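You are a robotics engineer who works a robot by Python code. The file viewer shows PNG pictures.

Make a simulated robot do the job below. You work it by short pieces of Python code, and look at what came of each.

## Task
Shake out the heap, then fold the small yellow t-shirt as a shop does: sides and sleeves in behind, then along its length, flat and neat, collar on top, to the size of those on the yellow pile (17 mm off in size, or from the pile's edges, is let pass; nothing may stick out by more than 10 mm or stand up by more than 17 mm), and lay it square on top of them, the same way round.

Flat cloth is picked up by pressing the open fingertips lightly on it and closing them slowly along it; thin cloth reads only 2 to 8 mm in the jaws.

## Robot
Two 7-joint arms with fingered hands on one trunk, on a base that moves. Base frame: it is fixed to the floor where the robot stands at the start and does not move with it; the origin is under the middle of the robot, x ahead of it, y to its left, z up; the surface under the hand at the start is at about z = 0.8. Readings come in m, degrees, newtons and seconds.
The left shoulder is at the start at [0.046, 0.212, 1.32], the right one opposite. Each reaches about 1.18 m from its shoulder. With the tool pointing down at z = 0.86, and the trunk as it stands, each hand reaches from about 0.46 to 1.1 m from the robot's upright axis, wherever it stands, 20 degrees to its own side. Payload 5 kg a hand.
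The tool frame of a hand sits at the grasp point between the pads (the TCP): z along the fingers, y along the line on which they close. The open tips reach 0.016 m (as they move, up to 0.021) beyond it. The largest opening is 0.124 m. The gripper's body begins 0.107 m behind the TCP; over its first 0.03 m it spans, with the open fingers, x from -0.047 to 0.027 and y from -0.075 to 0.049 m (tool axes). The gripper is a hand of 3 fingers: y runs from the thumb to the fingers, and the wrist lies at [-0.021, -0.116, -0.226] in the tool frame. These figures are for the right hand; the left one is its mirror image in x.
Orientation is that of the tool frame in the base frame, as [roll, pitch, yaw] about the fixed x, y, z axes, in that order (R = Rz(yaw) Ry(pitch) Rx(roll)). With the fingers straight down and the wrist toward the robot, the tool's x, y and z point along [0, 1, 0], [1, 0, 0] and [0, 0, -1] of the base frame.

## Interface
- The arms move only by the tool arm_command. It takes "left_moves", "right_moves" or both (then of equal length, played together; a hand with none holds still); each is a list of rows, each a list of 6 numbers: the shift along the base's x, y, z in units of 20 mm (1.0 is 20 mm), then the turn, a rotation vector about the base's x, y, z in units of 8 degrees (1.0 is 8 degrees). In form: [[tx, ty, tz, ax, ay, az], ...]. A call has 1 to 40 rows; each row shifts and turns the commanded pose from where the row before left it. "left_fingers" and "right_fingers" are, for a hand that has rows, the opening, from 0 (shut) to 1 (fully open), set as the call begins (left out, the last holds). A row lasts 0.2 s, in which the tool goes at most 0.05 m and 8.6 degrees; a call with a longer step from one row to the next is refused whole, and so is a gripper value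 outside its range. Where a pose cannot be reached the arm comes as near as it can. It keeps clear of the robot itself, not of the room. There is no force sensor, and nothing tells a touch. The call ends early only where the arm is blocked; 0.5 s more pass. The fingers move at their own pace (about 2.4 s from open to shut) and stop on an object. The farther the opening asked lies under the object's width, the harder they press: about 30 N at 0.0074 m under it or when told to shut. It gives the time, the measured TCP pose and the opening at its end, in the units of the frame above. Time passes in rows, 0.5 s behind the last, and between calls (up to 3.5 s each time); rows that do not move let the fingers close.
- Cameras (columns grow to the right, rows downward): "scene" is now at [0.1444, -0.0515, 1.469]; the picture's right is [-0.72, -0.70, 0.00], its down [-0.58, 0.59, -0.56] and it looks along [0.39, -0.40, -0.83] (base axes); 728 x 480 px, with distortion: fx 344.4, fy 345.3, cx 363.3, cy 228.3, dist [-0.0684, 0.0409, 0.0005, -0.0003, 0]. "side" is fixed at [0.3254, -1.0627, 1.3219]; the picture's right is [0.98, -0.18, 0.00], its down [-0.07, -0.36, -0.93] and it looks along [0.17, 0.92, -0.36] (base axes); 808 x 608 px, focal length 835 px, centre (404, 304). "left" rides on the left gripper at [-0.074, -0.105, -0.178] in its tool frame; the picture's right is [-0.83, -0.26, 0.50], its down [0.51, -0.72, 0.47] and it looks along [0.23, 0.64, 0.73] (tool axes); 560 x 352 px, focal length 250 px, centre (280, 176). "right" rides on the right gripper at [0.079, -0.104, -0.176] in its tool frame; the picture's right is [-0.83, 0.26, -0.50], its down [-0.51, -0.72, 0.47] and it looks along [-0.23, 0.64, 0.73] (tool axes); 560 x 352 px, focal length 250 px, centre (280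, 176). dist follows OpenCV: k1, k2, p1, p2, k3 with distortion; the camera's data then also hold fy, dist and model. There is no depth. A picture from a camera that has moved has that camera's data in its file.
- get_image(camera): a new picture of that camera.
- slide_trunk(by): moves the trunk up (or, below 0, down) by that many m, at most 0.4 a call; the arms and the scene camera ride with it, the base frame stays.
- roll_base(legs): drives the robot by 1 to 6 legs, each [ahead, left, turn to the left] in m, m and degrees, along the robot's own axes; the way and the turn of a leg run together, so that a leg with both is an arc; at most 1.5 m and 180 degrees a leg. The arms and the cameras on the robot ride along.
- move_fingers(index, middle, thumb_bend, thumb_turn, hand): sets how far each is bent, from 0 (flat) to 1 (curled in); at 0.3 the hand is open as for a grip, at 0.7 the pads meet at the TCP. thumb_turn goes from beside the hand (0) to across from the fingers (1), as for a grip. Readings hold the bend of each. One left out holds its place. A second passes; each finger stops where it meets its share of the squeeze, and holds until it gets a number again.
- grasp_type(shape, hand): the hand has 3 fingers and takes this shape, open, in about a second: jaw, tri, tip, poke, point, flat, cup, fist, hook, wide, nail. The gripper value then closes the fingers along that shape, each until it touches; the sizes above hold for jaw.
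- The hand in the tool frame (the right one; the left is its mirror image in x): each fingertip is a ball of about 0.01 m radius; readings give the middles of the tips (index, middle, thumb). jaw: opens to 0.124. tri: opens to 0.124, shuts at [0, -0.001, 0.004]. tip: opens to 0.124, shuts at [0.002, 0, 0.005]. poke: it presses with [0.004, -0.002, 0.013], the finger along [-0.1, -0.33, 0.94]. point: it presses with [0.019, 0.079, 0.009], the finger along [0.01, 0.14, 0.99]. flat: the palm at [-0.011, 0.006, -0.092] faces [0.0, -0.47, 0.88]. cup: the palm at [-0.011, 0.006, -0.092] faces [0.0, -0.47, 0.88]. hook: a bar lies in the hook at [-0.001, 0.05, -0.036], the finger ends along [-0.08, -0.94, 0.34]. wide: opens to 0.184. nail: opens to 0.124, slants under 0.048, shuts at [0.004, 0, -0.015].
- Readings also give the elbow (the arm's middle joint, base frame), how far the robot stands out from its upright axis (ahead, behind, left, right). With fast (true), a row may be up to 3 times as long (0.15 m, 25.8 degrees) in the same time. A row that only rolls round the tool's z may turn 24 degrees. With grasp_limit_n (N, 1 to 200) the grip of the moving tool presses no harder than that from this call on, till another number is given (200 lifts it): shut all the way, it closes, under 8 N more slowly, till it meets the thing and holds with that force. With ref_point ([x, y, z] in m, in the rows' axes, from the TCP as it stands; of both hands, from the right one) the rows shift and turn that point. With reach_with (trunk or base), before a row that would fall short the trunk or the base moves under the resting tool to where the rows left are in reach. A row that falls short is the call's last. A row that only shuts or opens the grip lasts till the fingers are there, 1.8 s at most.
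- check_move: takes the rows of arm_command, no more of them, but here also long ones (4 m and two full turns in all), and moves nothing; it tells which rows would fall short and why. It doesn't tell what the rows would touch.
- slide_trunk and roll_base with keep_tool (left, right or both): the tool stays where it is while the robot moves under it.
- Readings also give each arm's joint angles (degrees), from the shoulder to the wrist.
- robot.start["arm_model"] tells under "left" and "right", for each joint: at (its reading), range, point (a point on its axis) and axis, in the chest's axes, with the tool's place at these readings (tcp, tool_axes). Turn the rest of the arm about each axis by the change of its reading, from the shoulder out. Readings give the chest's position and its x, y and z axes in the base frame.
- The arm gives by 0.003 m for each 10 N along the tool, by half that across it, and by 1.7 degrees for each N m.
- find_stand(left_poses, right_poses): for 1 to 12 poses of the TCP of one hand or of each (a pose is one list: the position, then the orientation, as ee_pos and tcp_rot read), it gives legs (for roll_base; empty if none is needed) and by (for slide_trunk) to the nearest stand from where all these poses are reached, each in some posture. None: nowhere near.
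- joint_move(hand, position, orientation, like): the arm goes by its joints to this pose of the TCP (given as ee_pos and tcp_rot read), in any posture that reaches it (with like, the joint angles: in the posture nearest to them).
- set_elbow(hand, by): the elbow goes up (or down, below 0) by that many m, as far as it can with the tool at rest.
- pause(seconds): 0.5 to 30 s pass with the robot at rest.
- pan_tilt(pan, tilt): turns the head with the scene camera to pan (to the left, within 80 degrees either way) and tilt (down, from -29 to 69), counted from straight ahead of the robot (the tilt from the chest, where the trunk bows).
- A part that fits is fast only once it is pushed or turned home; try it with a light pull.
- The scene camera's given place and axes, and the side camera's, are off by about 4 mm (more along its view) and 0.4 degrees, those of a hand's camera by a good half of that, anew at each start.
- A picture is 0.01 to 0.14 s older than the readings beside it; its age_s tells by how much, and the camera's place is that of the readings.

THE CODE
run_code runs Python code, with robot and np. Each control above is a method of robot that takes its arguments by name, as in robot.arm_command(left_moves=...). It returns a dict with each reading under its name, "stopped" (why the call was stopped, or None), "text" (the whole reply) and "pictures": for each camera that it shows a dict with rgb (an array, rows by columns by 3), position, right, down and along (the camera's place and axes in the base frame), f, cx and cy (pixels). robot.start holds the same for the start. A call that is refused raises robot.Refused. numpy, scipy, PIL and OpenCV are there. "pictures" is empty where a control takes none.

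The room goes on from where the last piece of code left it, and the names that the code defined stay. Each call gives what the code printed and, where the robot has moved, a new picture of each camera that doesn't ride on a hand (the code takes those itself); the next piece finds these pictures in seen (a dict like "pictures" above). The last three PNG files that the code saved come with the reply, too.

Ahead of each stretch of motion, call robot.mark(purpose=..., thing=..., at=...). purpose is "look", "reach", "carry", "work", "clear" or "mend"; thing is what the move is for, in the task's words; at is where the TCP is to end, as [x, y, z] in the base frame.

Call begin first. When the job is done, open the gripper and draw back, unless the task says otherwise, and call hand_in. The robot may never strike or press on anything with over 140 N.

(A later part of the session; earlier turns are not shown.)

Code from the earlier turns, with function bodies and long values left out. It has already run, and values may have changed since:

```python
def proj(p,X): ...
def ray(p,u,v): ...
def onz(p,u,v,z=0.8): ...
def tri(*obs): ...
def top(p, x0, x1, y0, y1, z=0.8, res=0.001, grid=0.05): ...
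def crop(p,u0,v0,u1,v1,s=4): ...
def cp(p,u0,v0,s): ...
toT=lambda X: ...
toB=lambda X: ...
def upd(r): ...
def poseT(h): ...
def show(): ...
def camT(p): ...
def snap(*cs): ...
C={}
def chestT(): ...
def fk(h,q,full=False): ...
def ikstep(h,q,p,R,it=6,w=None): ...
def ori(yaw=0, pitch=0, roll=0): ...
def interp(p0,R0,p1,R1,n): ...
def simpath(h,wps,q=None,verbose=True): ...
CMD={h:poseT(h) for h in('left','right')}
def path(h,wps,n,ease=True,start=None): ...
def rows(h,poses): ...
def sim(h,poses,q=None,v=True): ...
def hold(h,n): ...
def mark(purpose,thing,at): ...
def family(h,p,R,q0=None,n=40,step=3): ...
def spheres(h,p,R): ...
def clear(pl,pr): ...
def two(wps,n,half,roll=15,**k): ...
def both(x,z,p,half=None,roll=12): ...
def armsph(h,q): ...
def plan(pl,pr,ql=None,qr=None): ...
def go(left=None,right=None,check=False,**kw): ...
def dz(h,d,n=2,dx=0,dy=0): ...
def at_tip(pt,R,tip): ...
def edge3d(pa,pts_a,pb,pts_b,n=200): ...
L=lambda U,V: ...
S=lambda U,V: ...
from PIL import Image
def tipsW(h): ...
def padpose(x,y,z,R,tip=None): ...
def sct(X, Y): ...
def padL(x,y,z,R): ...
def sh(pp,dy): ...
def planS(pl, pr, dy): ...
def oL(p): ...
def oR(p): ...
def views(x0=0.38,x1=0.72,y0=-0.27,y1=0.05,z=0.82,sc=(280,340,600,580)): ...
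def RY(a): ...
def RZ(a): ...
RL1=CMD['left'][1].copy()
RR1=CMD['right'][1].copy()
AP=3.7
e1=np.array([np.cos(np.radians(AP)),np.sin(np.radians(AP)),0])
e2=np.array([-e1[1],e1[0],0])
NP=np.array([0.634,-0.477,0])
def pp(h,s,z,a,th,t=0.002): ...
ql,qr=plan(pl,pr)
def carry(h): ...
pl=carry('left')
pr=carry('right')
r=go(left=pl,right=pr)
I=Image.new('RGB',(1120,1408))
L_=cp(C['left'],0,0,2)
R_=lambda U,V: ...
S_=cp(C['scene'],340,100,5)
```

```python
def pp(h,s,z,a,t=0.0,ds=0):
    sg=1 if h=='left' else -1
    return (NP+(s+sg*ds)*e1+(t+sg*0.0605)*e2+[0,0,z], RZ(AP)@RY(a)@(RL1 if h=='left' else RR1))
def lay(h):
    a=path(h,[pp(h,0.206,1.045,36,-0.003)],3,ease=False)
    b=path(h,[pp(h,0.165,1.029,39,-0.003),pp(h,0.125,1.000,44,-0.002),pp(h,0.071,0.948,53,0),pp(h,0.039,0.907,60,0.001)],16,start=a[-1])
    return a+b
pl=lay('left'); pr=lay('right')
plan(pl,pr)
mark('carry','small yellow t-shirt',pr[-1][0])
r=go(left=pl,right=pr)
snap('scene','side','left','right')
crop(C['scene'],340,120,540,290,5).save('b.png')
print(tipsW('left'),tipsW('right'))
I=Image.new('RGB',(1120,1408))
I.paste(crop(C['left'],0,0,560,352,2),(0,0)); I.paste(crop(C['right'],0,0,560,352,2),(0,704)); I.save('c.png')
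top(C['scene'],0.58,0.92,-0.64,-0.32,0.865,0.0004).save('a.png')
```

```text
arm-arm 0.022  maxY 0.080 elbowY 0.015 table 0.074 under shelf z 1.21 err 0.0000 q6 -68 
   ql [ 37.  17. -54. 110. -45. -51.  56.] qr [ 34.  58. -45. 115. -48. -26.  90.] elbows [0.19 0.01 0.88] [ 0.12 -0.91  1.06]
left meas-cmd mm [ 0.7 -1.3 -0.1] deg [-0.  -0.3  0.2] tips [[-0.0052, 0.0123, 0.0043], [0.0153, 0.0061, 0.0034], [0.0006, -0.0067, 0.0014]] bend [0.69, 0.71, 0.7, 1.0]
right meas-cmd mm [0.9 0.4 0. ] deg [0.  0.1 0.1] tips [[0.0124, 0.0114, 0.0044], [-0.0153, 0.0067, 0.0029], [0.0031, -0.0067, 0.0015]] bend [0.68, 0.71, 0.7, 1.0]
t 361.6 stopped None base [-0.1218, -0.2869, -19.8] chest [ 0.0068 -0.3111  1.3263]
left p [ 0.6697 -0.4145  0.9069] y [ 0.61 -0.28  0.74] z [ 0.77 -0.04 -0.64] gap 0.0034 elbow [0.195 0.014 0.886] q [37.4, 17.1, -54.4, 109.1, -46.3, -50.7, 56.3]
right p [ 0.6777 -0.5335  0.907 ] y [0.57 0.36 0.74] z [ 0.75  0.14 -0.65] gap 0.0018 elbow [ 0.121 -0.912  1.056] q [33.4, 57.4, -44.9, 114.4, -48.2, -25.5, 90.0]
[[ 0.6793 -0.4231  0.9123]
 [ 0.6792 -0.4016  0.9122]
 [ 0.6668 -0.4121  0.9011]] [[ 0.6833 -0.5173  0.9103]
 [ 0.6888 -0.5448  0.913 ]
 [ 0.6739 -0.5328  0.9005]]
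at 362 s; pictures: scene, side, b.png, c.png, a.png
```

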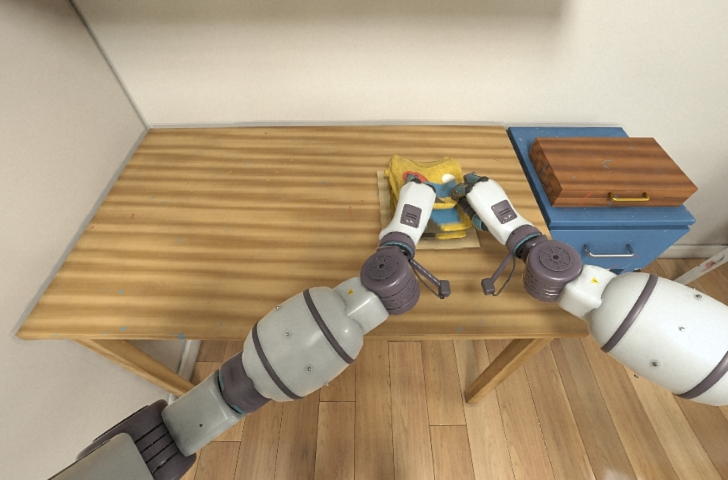

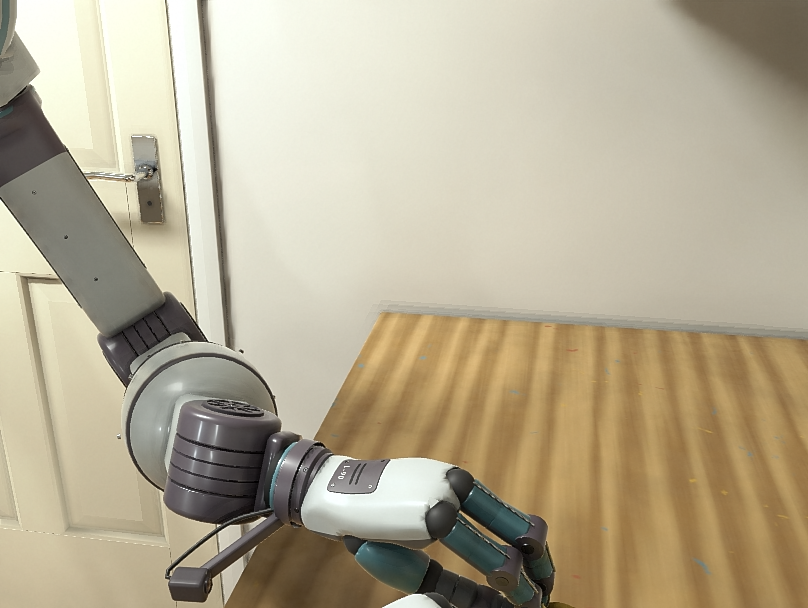

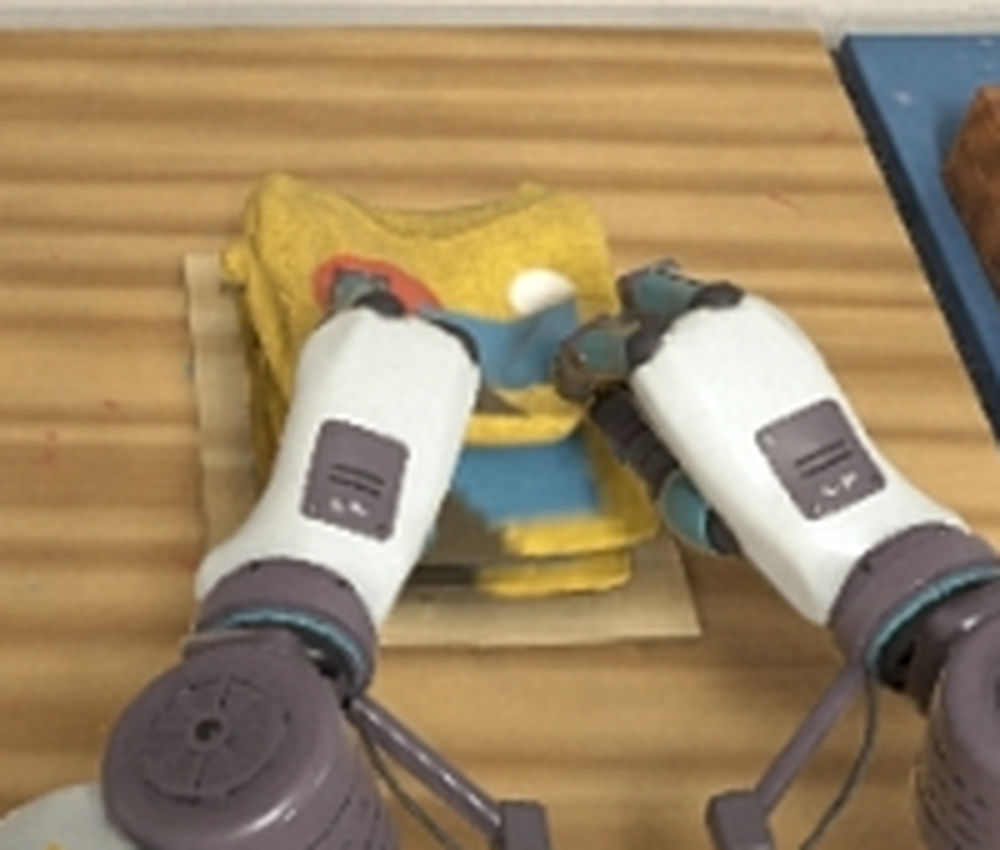

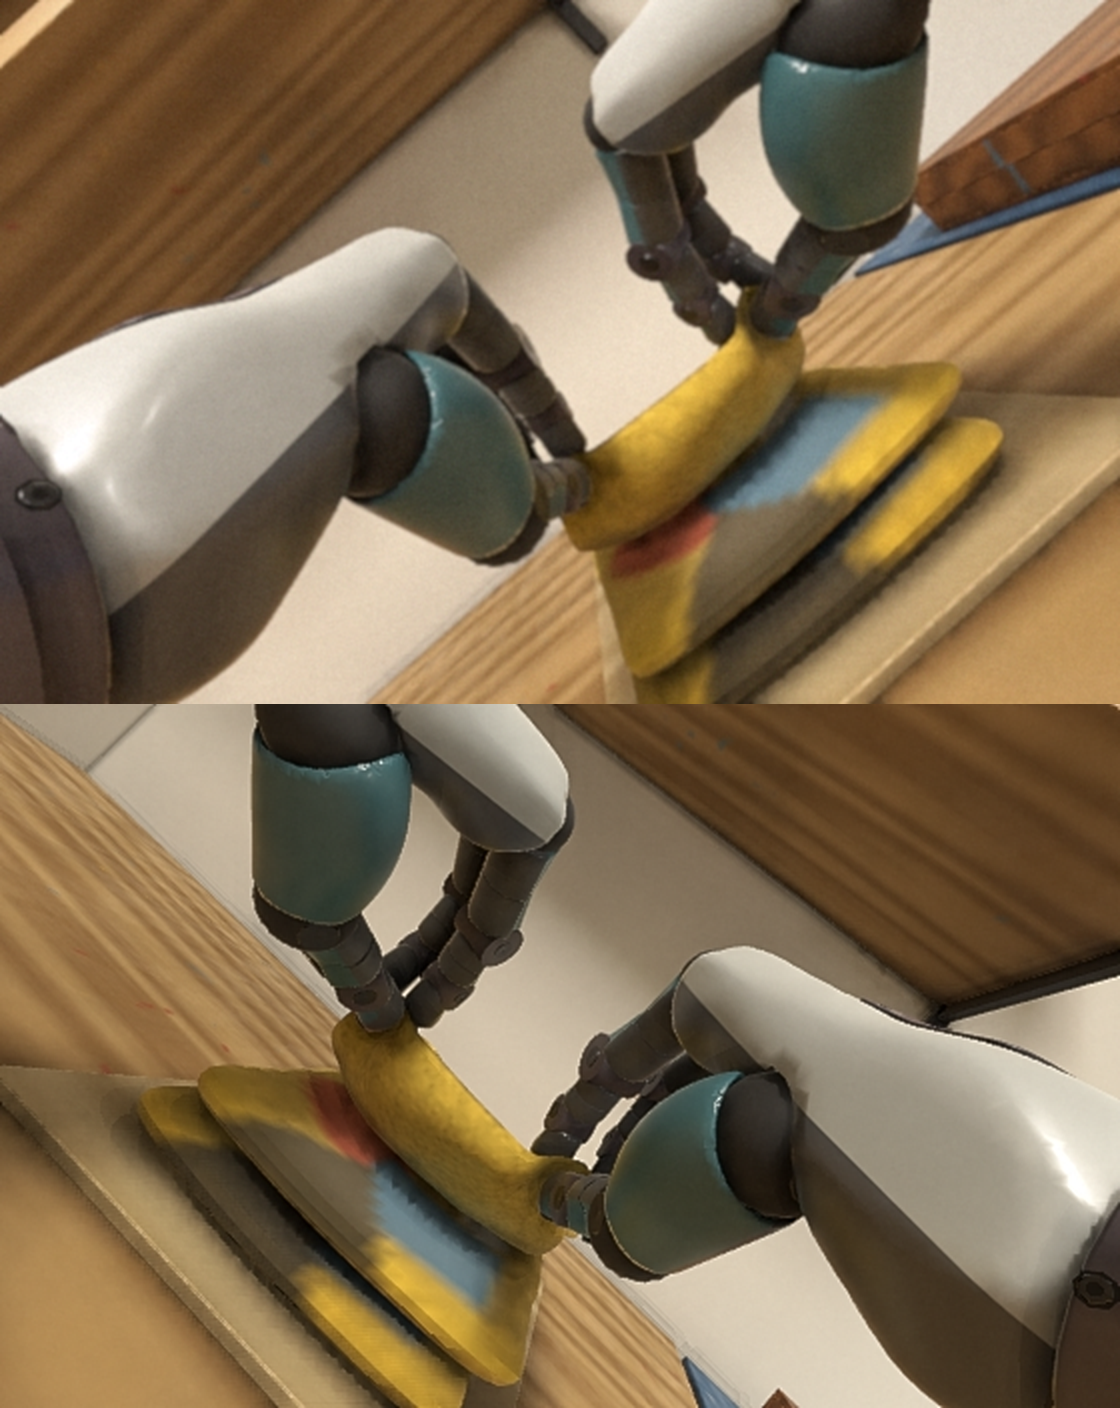

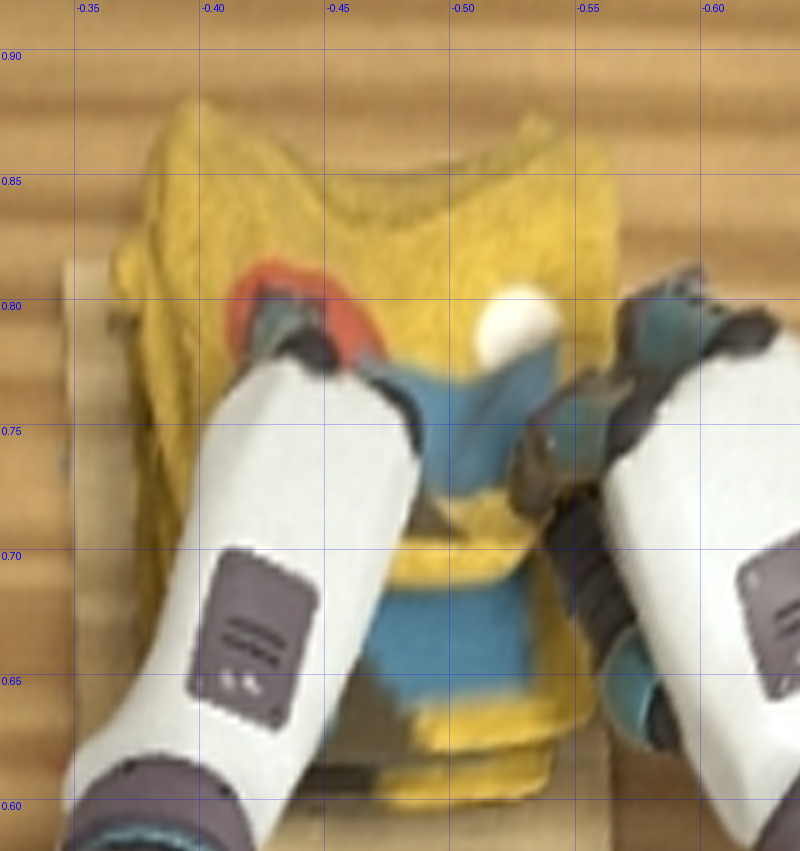

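```python
L_=cp(C['left'],0,0,2); R_=lambda U,V: cp(C['right'],0,0,2)(U,V-704); S_=cp(C['scene'],340,120,5)
print('pile NL',tri(L_(635,672),R_(202,1075)))
print('pile NR',tri(L_(958,372),R_(515,1378),S_(655,528)))
print('pile print corner (yellow/dark)',tri(L_(818,487),R_(372,1243),S_(503,532)))
print('lower NR',tri(L_(1000,432),S_(630,575)))
print('lower print',tri(L_(848,550),R_(300,1290),S_(480,582)))
print('pile red/blue junction',tri(L_(713,512),R_(380,1165)))
print('my fold L end',tri(L_(570,530),R_(338,1030)))
print('my fold R end',tri(L_(800,345),R_(560,1245)))
top(C['left'],0.58,0.76,-0.62,-0.34,0.835,0.0003,0.02).save('a.png')
top(C['right'],0.58,0.76,-0.62,-0.34,0.835,0.0003,0.02).save('b.png')
print(C['left']['position'],C['right']['position'])
```

```text
pile NL (array([ 0.6524, -0.3853,  0.8321]), [array([-1.4, -2.4]), array([-2.3,  1.3])])
pile NR (array([ 0.6626, -0.5654,  0.8312]), [array([ 0., -4.]), array([-0.6,  3.9]), array([-1.6, -0.3])])
pile print corner (yellow/dark) (array([ 0.6526, -0.4892,  0.837 ]), [array([ 1.3, -2.2]), array([3.1, 0.5]), array([-1.7,  0.7])])
lower NR (array([ 0.6567, -0.5595,  0.8027]), [array([ 4.6, -2.3]), array([-1.3, -0.5])])
lower print (array([ 0.6408, -0.4811,  0.815 ]), [array([ 6.5, -0. ]), array([ 4.2, -4.1]), array([-1.3,  0.3])])
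pile red/blue junction (array([ 0.7227, -0.4502,  0.832 ]), [array([-1.4, -1.7]), array([-1.7,  1.4])])
my fold L end (array([ 0.7019, -0.3911,  0.8765]), [array([0.5, 0.7]), array([ 0.6, -0.6])])
my fold R end (array([ 0.746 , -0.5525,  0.8617]), [array([-1.6, -1.9]), array([-1.8,  1.8])])
[ 0.4497 -0.4501  0.9323] [ 0.4534 -0.519   0.9301]
at 362 s; pictures: a.png, b.png
```

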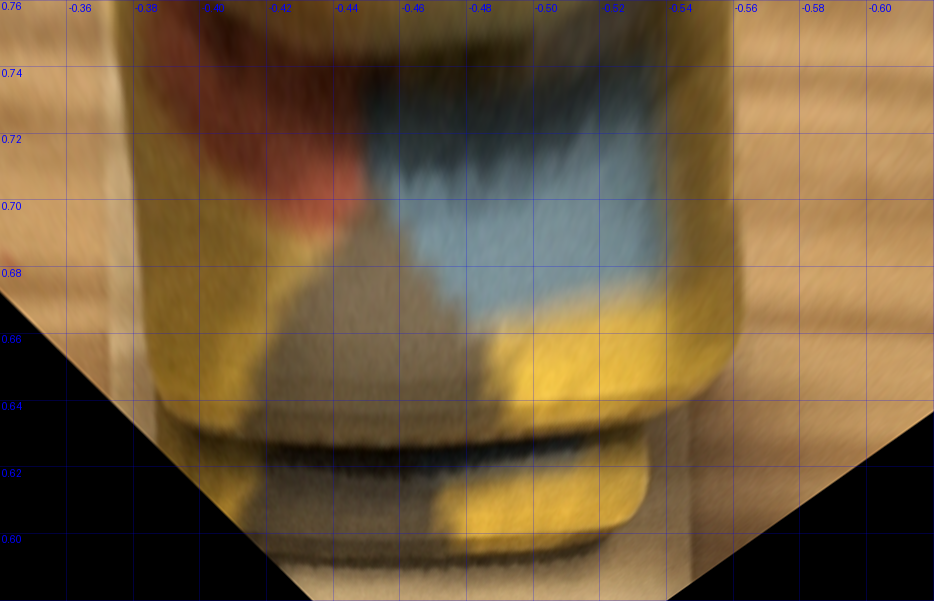

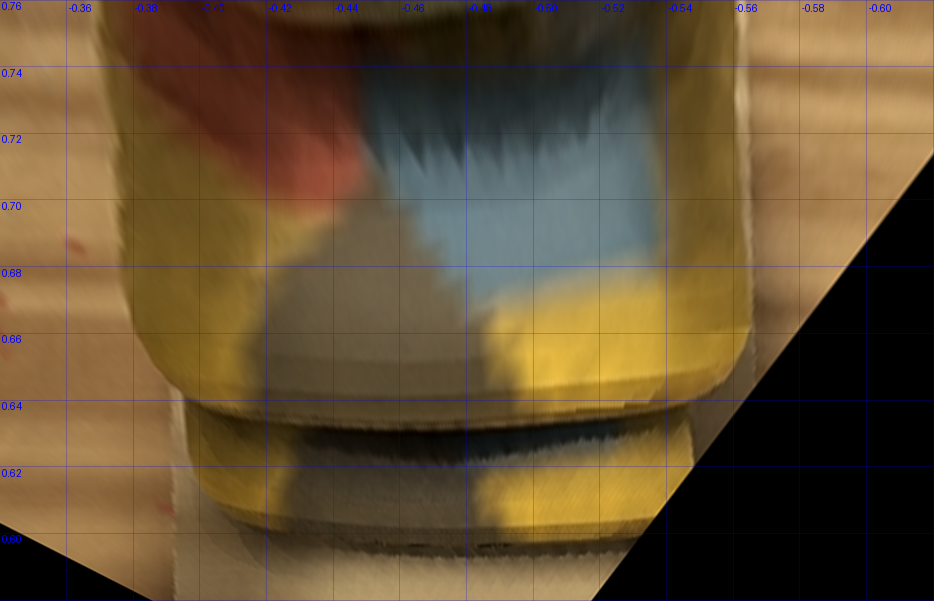

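```python
pl=path('left',[pp('left',0.020,0.882,63,0.002,-0.001),pp('left',0.010,0.864,66,0.002,-0.002)],7)
pr=path('right',[pp('right',0.020,0.882,63,0.002,-0.001),pp('right',0.010,0.864,66,0.002,-0.002)],7)
plan(pl,pr)
mark('carry','small yellow t-shirt',pr[-1][0])
r=go(left=pl,right=pr)
def pviews(z=0.865):
    snap('scene','left','right')
    crop(C['scene'],360,135,510,260,7).save('b.png')
    I=Image.new('RGB',(1120,1408))
    I.paste(crop(C['left'],0,0,560,352,2),(0,0)); I.paste(crop(C['right'],0,0,560,352,2),(0,704)); I.save('c.png')
    top(C['scene'],0.58,0.92,-0.64,-0.32,z,0.0004).save('a.png')
pviews()
print(tipsW('left'),tipsW('right'))
```

```text
arm-arm 0.022  maxY 0.082 elbowY 0.017 table 0.038 under shelf z 0.00 err 0.0000 q6 -50 
   ql [ 32.  18. -56. 106. -64. -46.  68.] qr [ 21.  51. -36. 111. -78. -23. 108.] elbows [0.15 0.02 0.87] [ 0.07 -0.88  1.  ]
left meas-cmd mm [-0.3 -1.  -0.1] deg [ 0.  -0.  -0.1] tips [[-0.0052, 0.0123, 0.0043], [0.0153, 0.0061, 0.0034], [0.0006, -0.0067, 0.0014]] bend [0.69, 0.71, 0.7, 1.0]
right meas-cmd mm [-0.4  0.5  1.7] deg [ 0.1 -0.1  0. ] tips [[0.0131, 0.0119, 0.0049], [-0.0154, 0.0075, 0.0044], [0.0021, -0.0069, 0.0018]] bend [0.68, 0.71, 0.7, 1.0]
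t 363.7 stopped None base [-0.1218, -0.2869, -19.8] chest [ 0.0064 -0.3109  1.3264]
left p [ 0.6376 -0.4152  0.8639] y [ 0.53 -0.29  0.8 ] z [ 0.83 -0.04 -0.56] gap 0.0034 elbow [0.147 0.014 0.87 ] q [31.1, 17.1, -55.1, 105.9, -63.9, -46.0, 67.3]
right p [ 0.6493 -0.5341  0.8657] y [0.49 0.35 0.8 ] z [ 0.82  0.15 -0.56] gap 0.0013 elbow [ 0.065 -0.88   1.002] q [20.4, 50.6, -35.0, 111.1, -77.7, -22.5, 107.8]
[[ 0.6467 -0.4239  0.8702]
 [ 0.6466 -0.4024  0.8702]
 [ 0.6354 -0.4127  0.8579]] [[ 0.655  -0.5171  0.8697]
 [ 0.6614 -0.5451  0.8725]
 [ 0.6468 -0.5343  0.8587]]
at 366 s; pictures: scene, side, b.png, c.png, a.png
```

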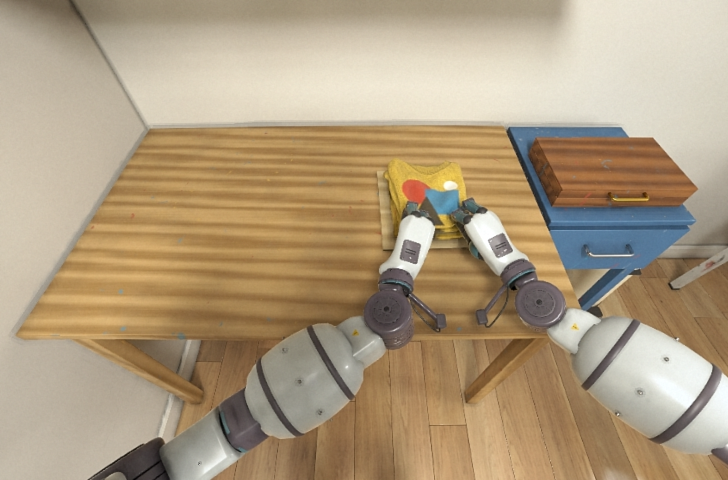

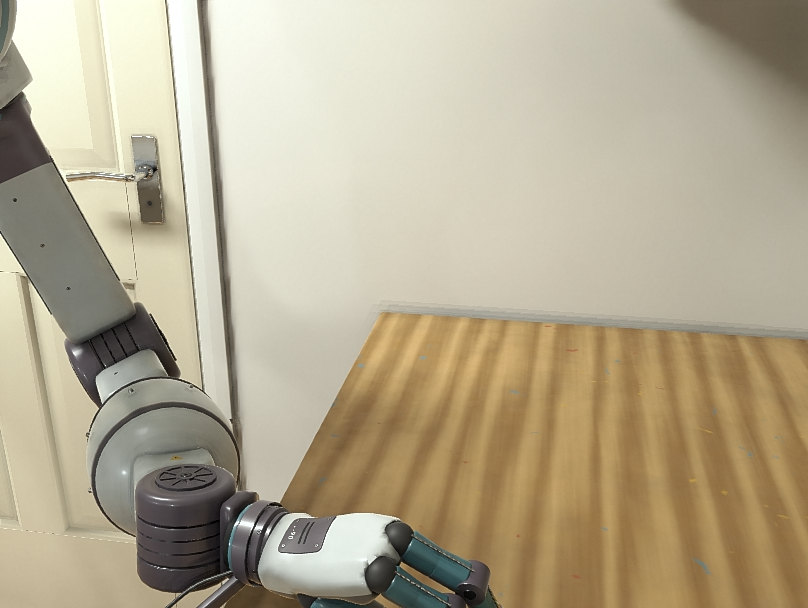

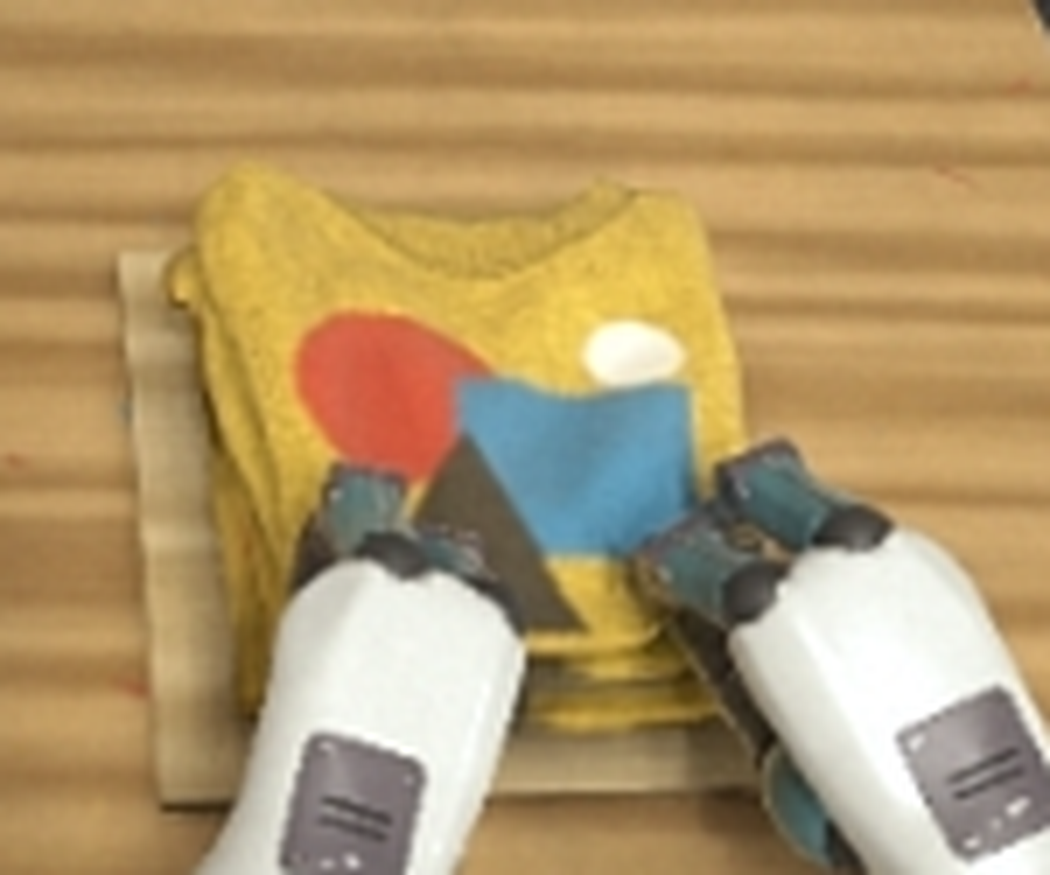

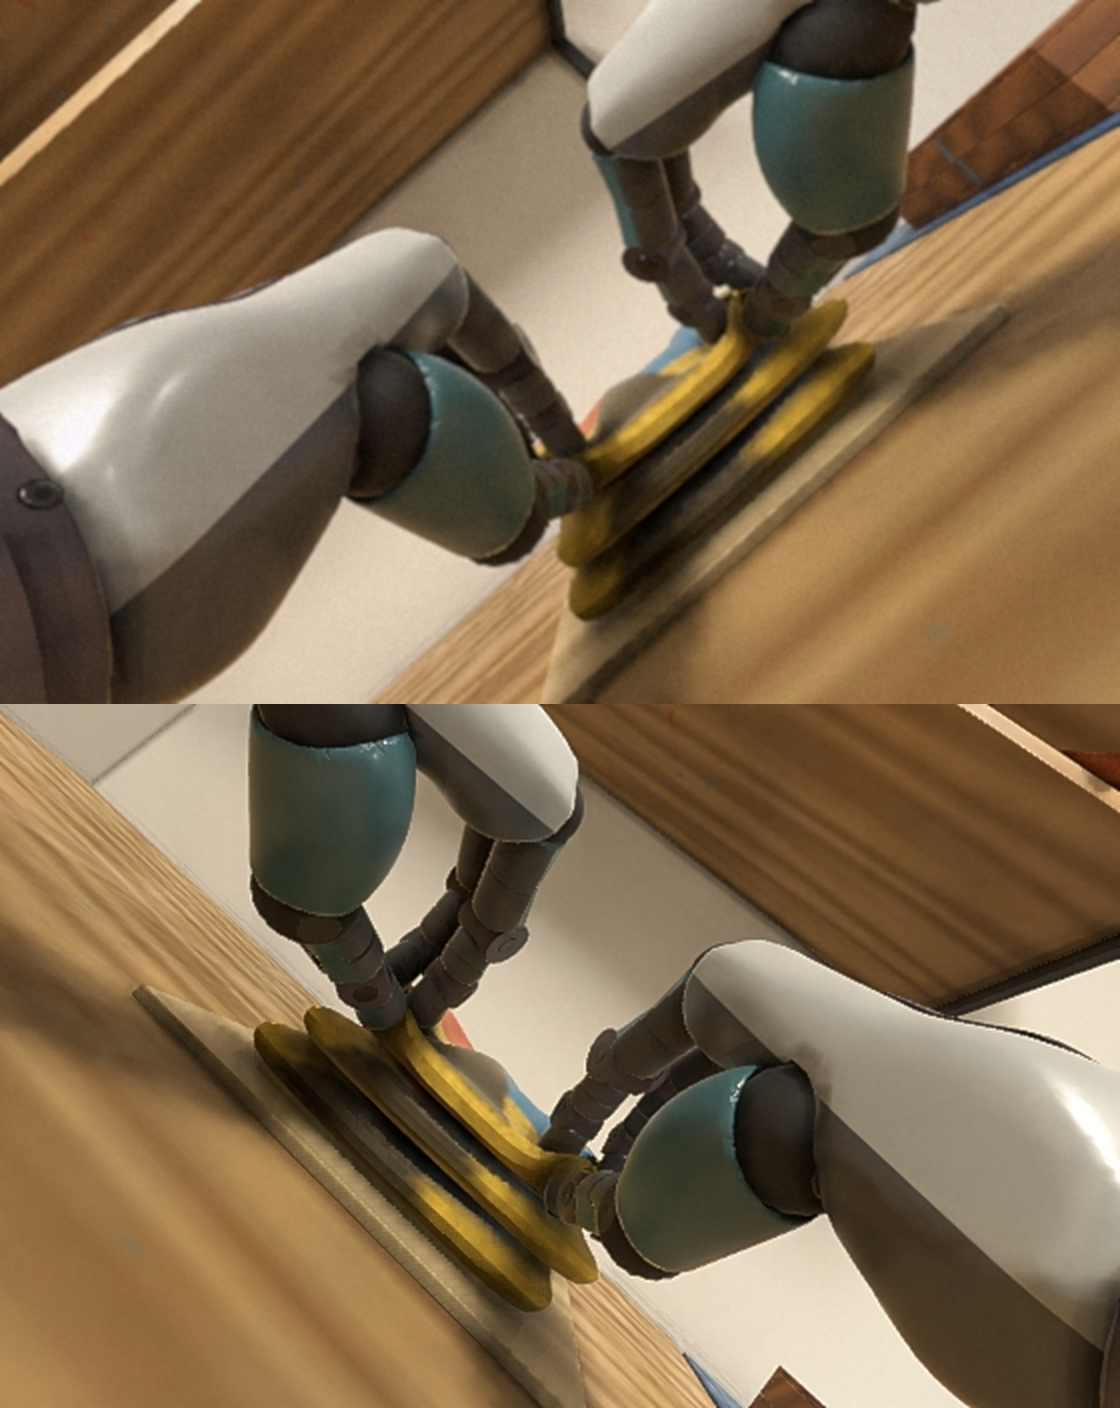

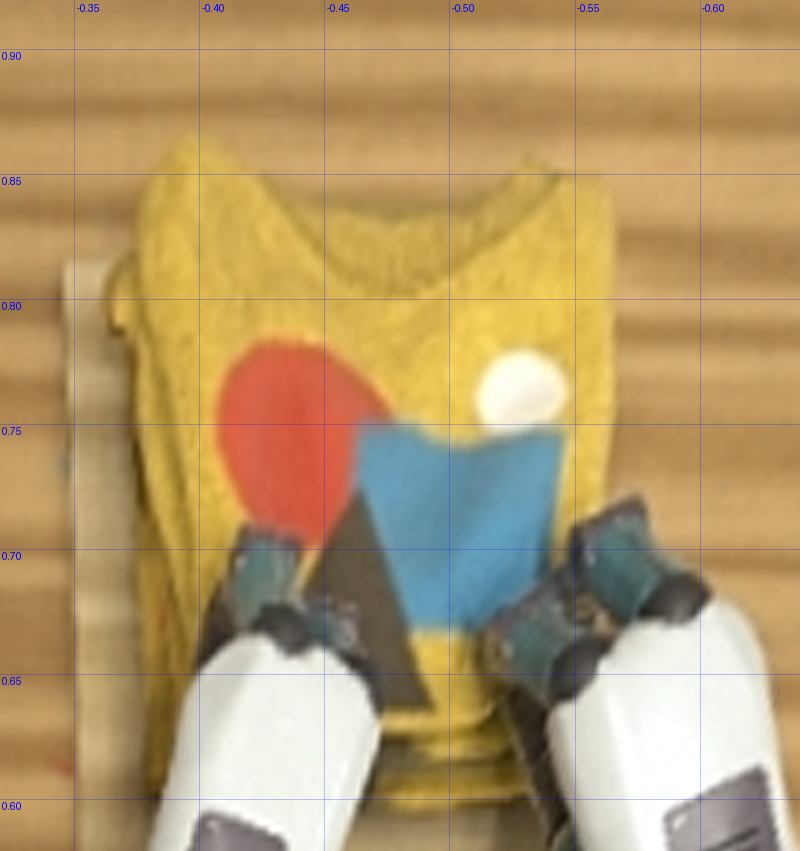

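```python
pl=dz('left',0.004,3); pr=dz('right',0.004,3)
pl+=path('left',[pp('left',-0.025,0.870,63,0.004),pp('left',-0.055,0.895,52,0.02),((0.575,-0.355,0.945),ori(-35,28,-5))],11,start=pl[-1])
pr+=path('right',[pp('right',-0.025,0.870,63,0.0),pp('right',-0.055,0.895,52,-0.018),((0.59,-0.60,0.945),ori(40,28,5))],11,start=pr[-1])
plan(pl,pr)
mark('clear','small yellow t-shirt',pr[-1][0])
r=go(left=pl,right=pr,lf=0.18,rf=0.18)
pviews()
```

```text
arm-arm 0.022  maxY 0.242 elbowY 0.177 table 0.039 under shelf z 0.00 err 0.0000 q6 -58 
   ql [ 46.  39. -53. 127.  15. -49.  39.] qr [ 102.   80. -114.  116.    5.    4.   72.] elbows [0.23 0.18 0.98] [ 0.14 -0.99  1.29]
left meas-cmd mm [ 0.6 -1.  -1. ] deg [ 0.1 -0.4  0.3] tips [[-0.0085, 0.0212, 0.005], [0.0145, 0.0211, 0.0053], [0.0001, -0.0231, 0.0044]] bend [0.63, 0.63, 0.63, 1.0]
right meas-cmd mm [-0.1  1.3 -0.8] deg [0.1 0.2 0.1] tips [[0.0083, 0.0218, 0.0045], [-0.0149, 0.0214, 0.0049], [-0.0001, -0.022, 0.0042]] bend [0.63, 0.62, 0.63, 1.0]
t 369.5 stopped None base [-0.1218, -0.2868, -19.8] chest [ 0.0069 -0.3107  1.3263]
left p [ 0.5756 -0.356   0.944 ] y [ 0.72 -0.5   0.47] z [ 0.34 -0.34 -0.88] gap 0.0221 elbow [0.227 0.176 0.983] q [46.4, 38.5, -53.1, 126.8, 14.3, -48.9, 39.5]
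right p [ 0.5899 -0.5987  0.9442] y [0.68 0.57 0.47] z [ 0.3   0.37 -0.88] gap 0.0216 elbow [ 0.136 -0.988  1.291] q [100.5, 80.3, -112.4, 116.3, 1.9, 4.4, 75.4]
at 369 s; pictures: scene, side, b.png, c.png, a.png
```

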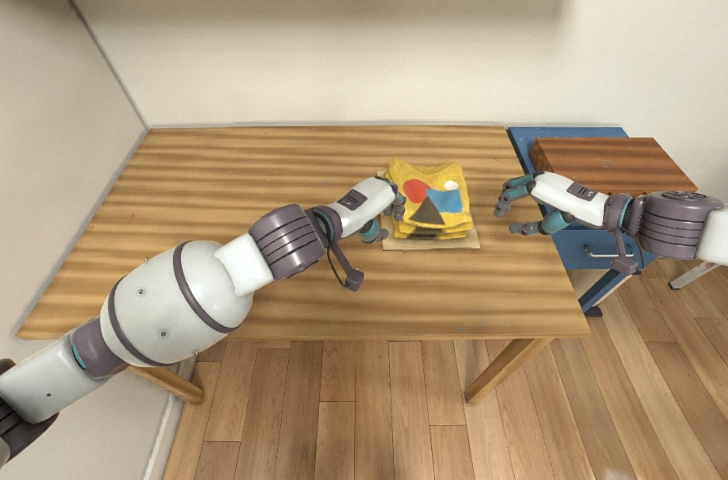

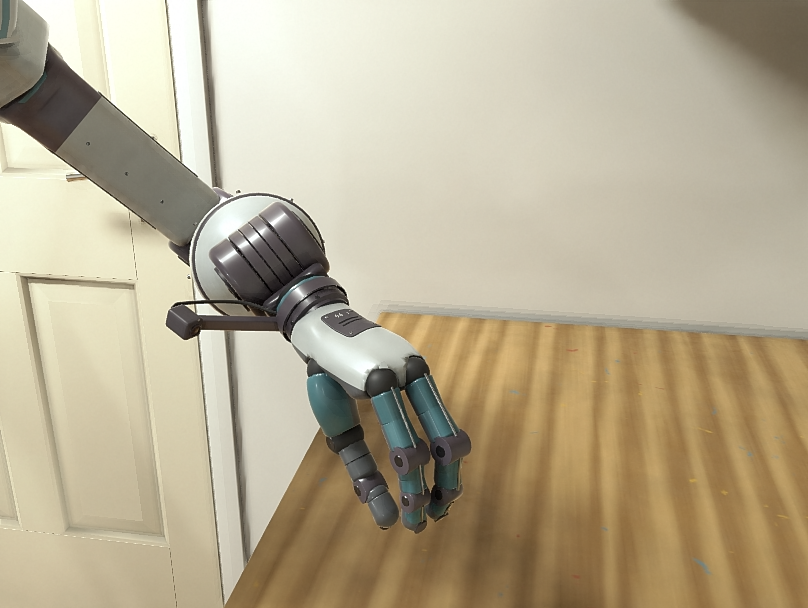

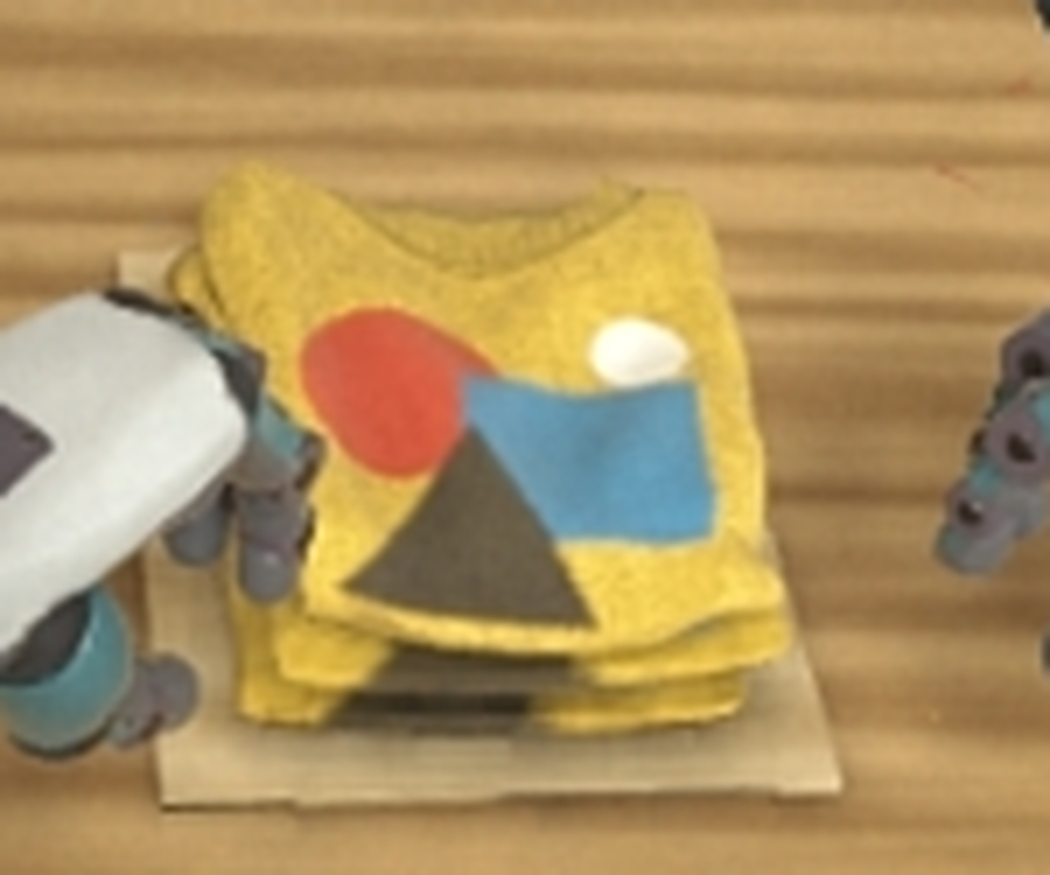

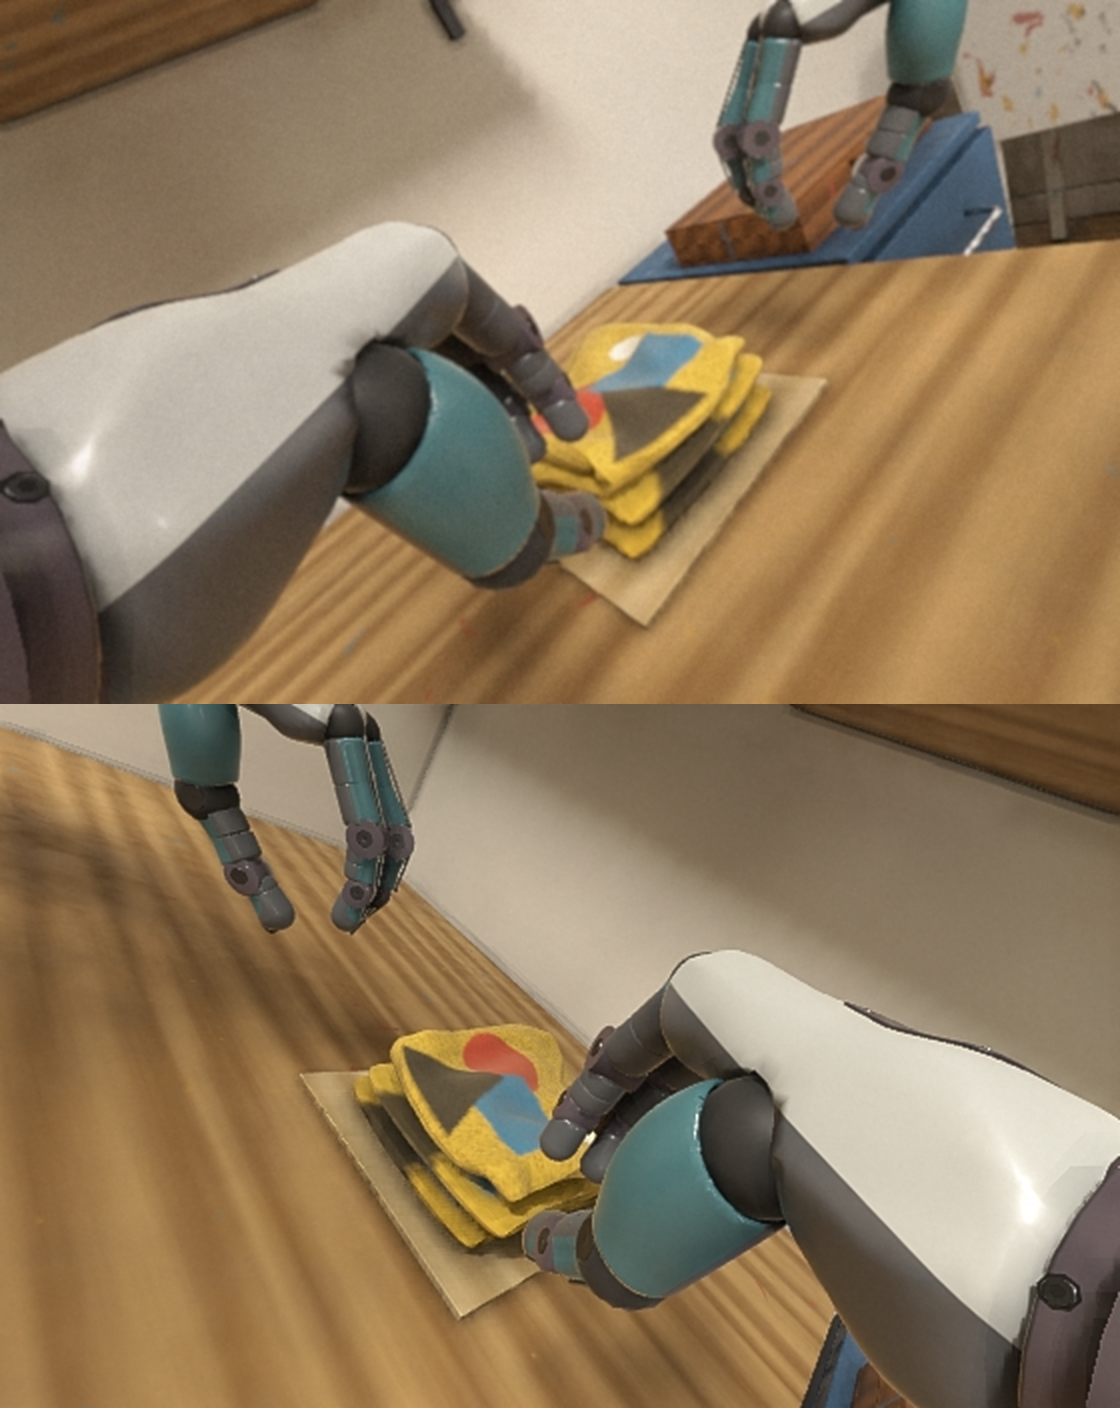

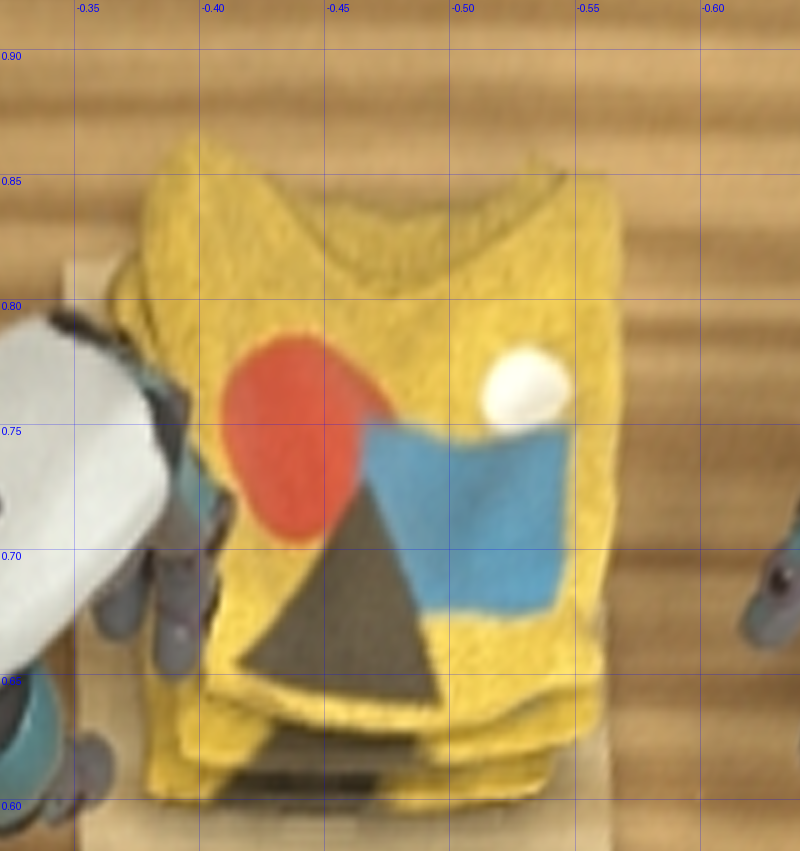

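```python
crop(C['left'],255,145,425,320,6).save('a.png'); crop(C['right'],140,145,310,315,6).save('b.png')
```

```text
at 369 s; pictures: a.png, b.png
```

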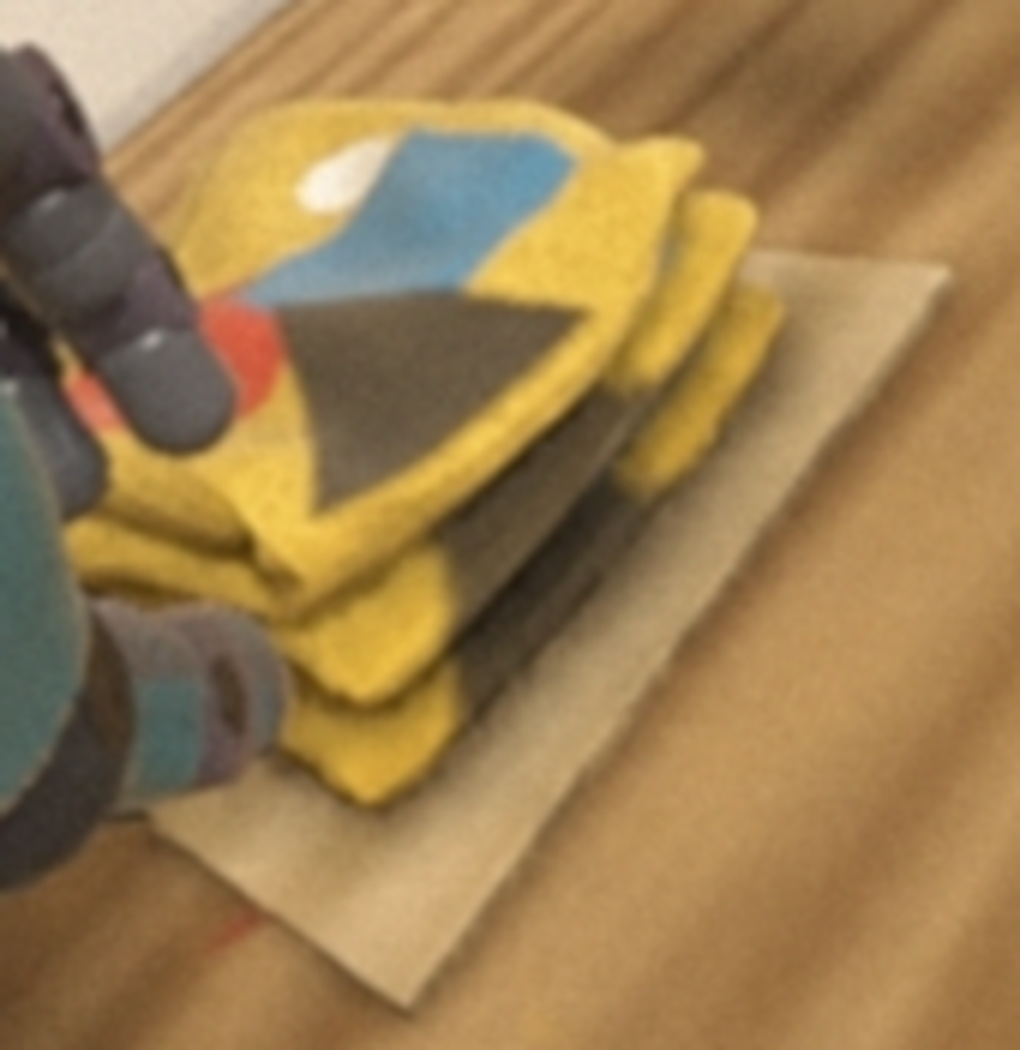

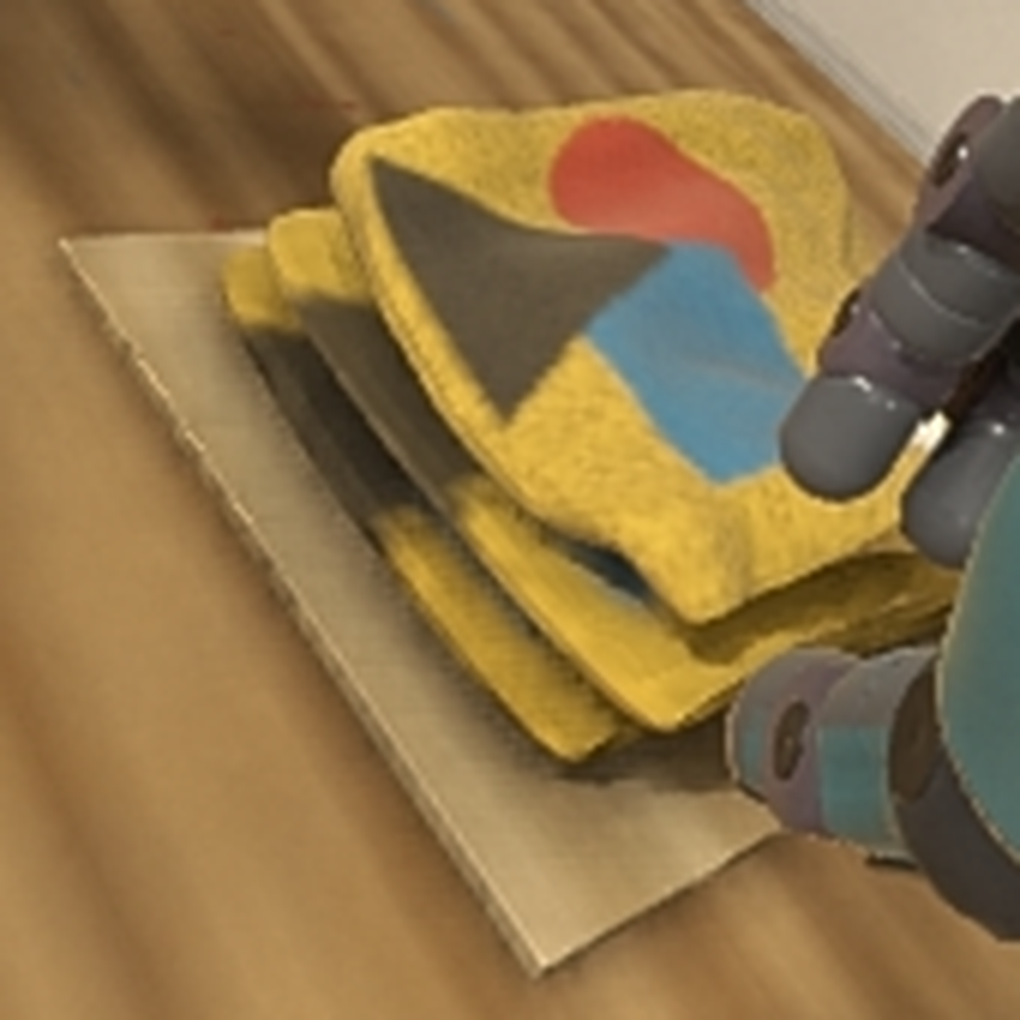

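```python
L_=cp(C['left'],255,145,6); R_=cp(C['right'],140,145,6); S_=cp(C['scene'],360,135,7)
F={'card NL':[L_(410,1007),R_(62,242),S_(162,806)],'card NR':[L_(948,272),R_(540,972),S_(842,790)],
'tri BL':[L_(315,515),R_(372,155),S_(340,588)],'tri BR':[L_(592,315),R_(503,428),S_(598,627)],'tri apex':[L_(272,310),R_(672,245),S_(472,422)],
'blue/tri':[L_(465,292),R_(585,332),S_(555,540)],'blue BR':[L_(580,165),R_(718,485),S_(712,538)],'blue TL':[L_(240,300),R_(730,250),S_(465,375)],'blue TR':[L_(415,130),S_(695,380)],
'my NR':[L_(703,155),R_(695,622),S_(782,600)],'my NL':[L_(297,590),R_(335,170),S_(305,605)],'pile NL':[L_(362,700),R_(272,222),S_(280,672)],'pile NR':[L_(752,210),R_(662,728),S_(790,648)],
'low NL':[L_(370,800),R_(225,265),S_(243,715)],'low NR':[L_(782,310),R_(572,760),S_(742,708)],'L shoulder top':[R_(790,105),S_(250,163)],'R shoulder':[L_(270,103),S_(690,195)],'red top':[R_(680,150),S_(385,308)]}
for k,v in F.items():
    X,e=tri(*v); X2=tri(*v[:2])[0]; print(k,X.round(4),'| first two',X2.round(4),e)
```

```text
card NL [ 0.6069 -0.3535  0.809 ] | first two [ 0.6084 -0.351   0.8074] [array([ 0.8, -2.6]), array([-0.7,  0.6]), array([-1.3, -0.2])]
card NR [ 0.6145 -0.5825  0.8052] | first two [ 0.6157 -0.5793  0.8033] [array([ 1.8, -1.9]), array([1.9, 1.2]), array([-2.5,  0.2])]
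tri BL [ 0.6427 -0.408   0.8781] | first two [ 0.6439 -0.4051  0.8768] [array([ 0.9, -2.7]), array([0.1, 0.8]), array([-1.8,  0.2])]
tri BR [ 0.6366 -0.4919  0.864 ] | first two [ 0.6372 -0.4886  0.8623] [array([ 1.1, -2.5]), array([1.4, 0.8]), array([-2.3,  0.7])]
tri apex [ 0.7081 -0.4562  0.8847] | first two [ 0.7089 -0.4532  0.8831] [array([ 0.5, -2.6]), array([0.6, 1. ]), array([-2.1,  0.7])]
blue/tri [ 0.6615 -0.4795  0.8782] | first two [ 0.6619 -0.4767  0.8768] [array([ 0.1, -2.7]), array([0.5, 1.2]), array([-1.9,  0.7])]
blue BR [ 0.6641 -0.5311  0.8771] | first two [ 0.6649 -0.5279  0.8755] [array([ 0.7, -2.4]), array([1.1, 1.3]), array([-2.3,  0.5])]
blue TL [ 0.7305 -0.4582  0.883 ] | first two [ 0.7296 -0.4563  0.8819] [array([-0.9, -2.5]), array([0.3, 1.2]), array([-1.4,  1.1])]
blue TR [ 0.7455 -0.5458  0.8706] | first two [ 0.7455 -0.5458  0.8706] [array([ 0.5, -0. ]), array([-0.3, -0.3])]
my NR [ 0.6472 -0.5538  0.8637] | first two [ 0.6473 -0.5504  0.8618] [array([ 0.8, -2.3]), array([2.3, 0.9]), array([-2.5,  1.1])]
my NL [ 0.6447 -0.3969  0.866 ] | first two [ 0.646  -0.3934  0.8641] [array([ 1.7, -2.8]), array([0.8, 0.4]), array([-2.2,  0.5])]
pile NL [ 0.6359 -0.3911  0.8432] | first two [ 0.6373 -0.3881  0.8415] [array([ 0.3, -3.4]), array([-0.7,  1.1]), array([-1.7,  0.2])]
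pile NR [ 0.6464 -0.5616  0.8399] | first two [ 0.6469 -0.558   0.8378] [array([ 1.4, -2.3]), array([2.5, 0.9]), array([-2.8,  0.9])]
low NL [ 0.6361 -0.3805  0.8211] | first two [ 0.6383 -0.3775  0.8194] [array([ 1.3, -2.5]), array([-0.6,  0.7]), array([-1.6, -0.3])]
low NR [ 0.6399 -0.5498  0.8171] | first two [ 0.6412 -0.5464  0.815 ] [array([ 1. , -2.6]), array([1. , 1.6]), array([-2.6,  0.3])]
L shoulder top [ 0.8239 -0.3905  0.8947] | first two [ 0.8239 -0.3905  0.8947] [array([ 2.2, -0.8]), array([-0.8,  1.7])]
R shoulder [ 0.8452 -0.563   0.8675] | first two [ 0.8452 -0.563   0.8675] [array([-0.1,  0. ]), array([0.1, 0. ])]
red top [ 0.7338 -0.4289  0.9031] | first two [ 0.7338 -0.4289  0.9031] [array([ 4.9, -2. ]), array([-1.3,  3.6])]
at 369 s; pictures: none, as the robot has not moved
```

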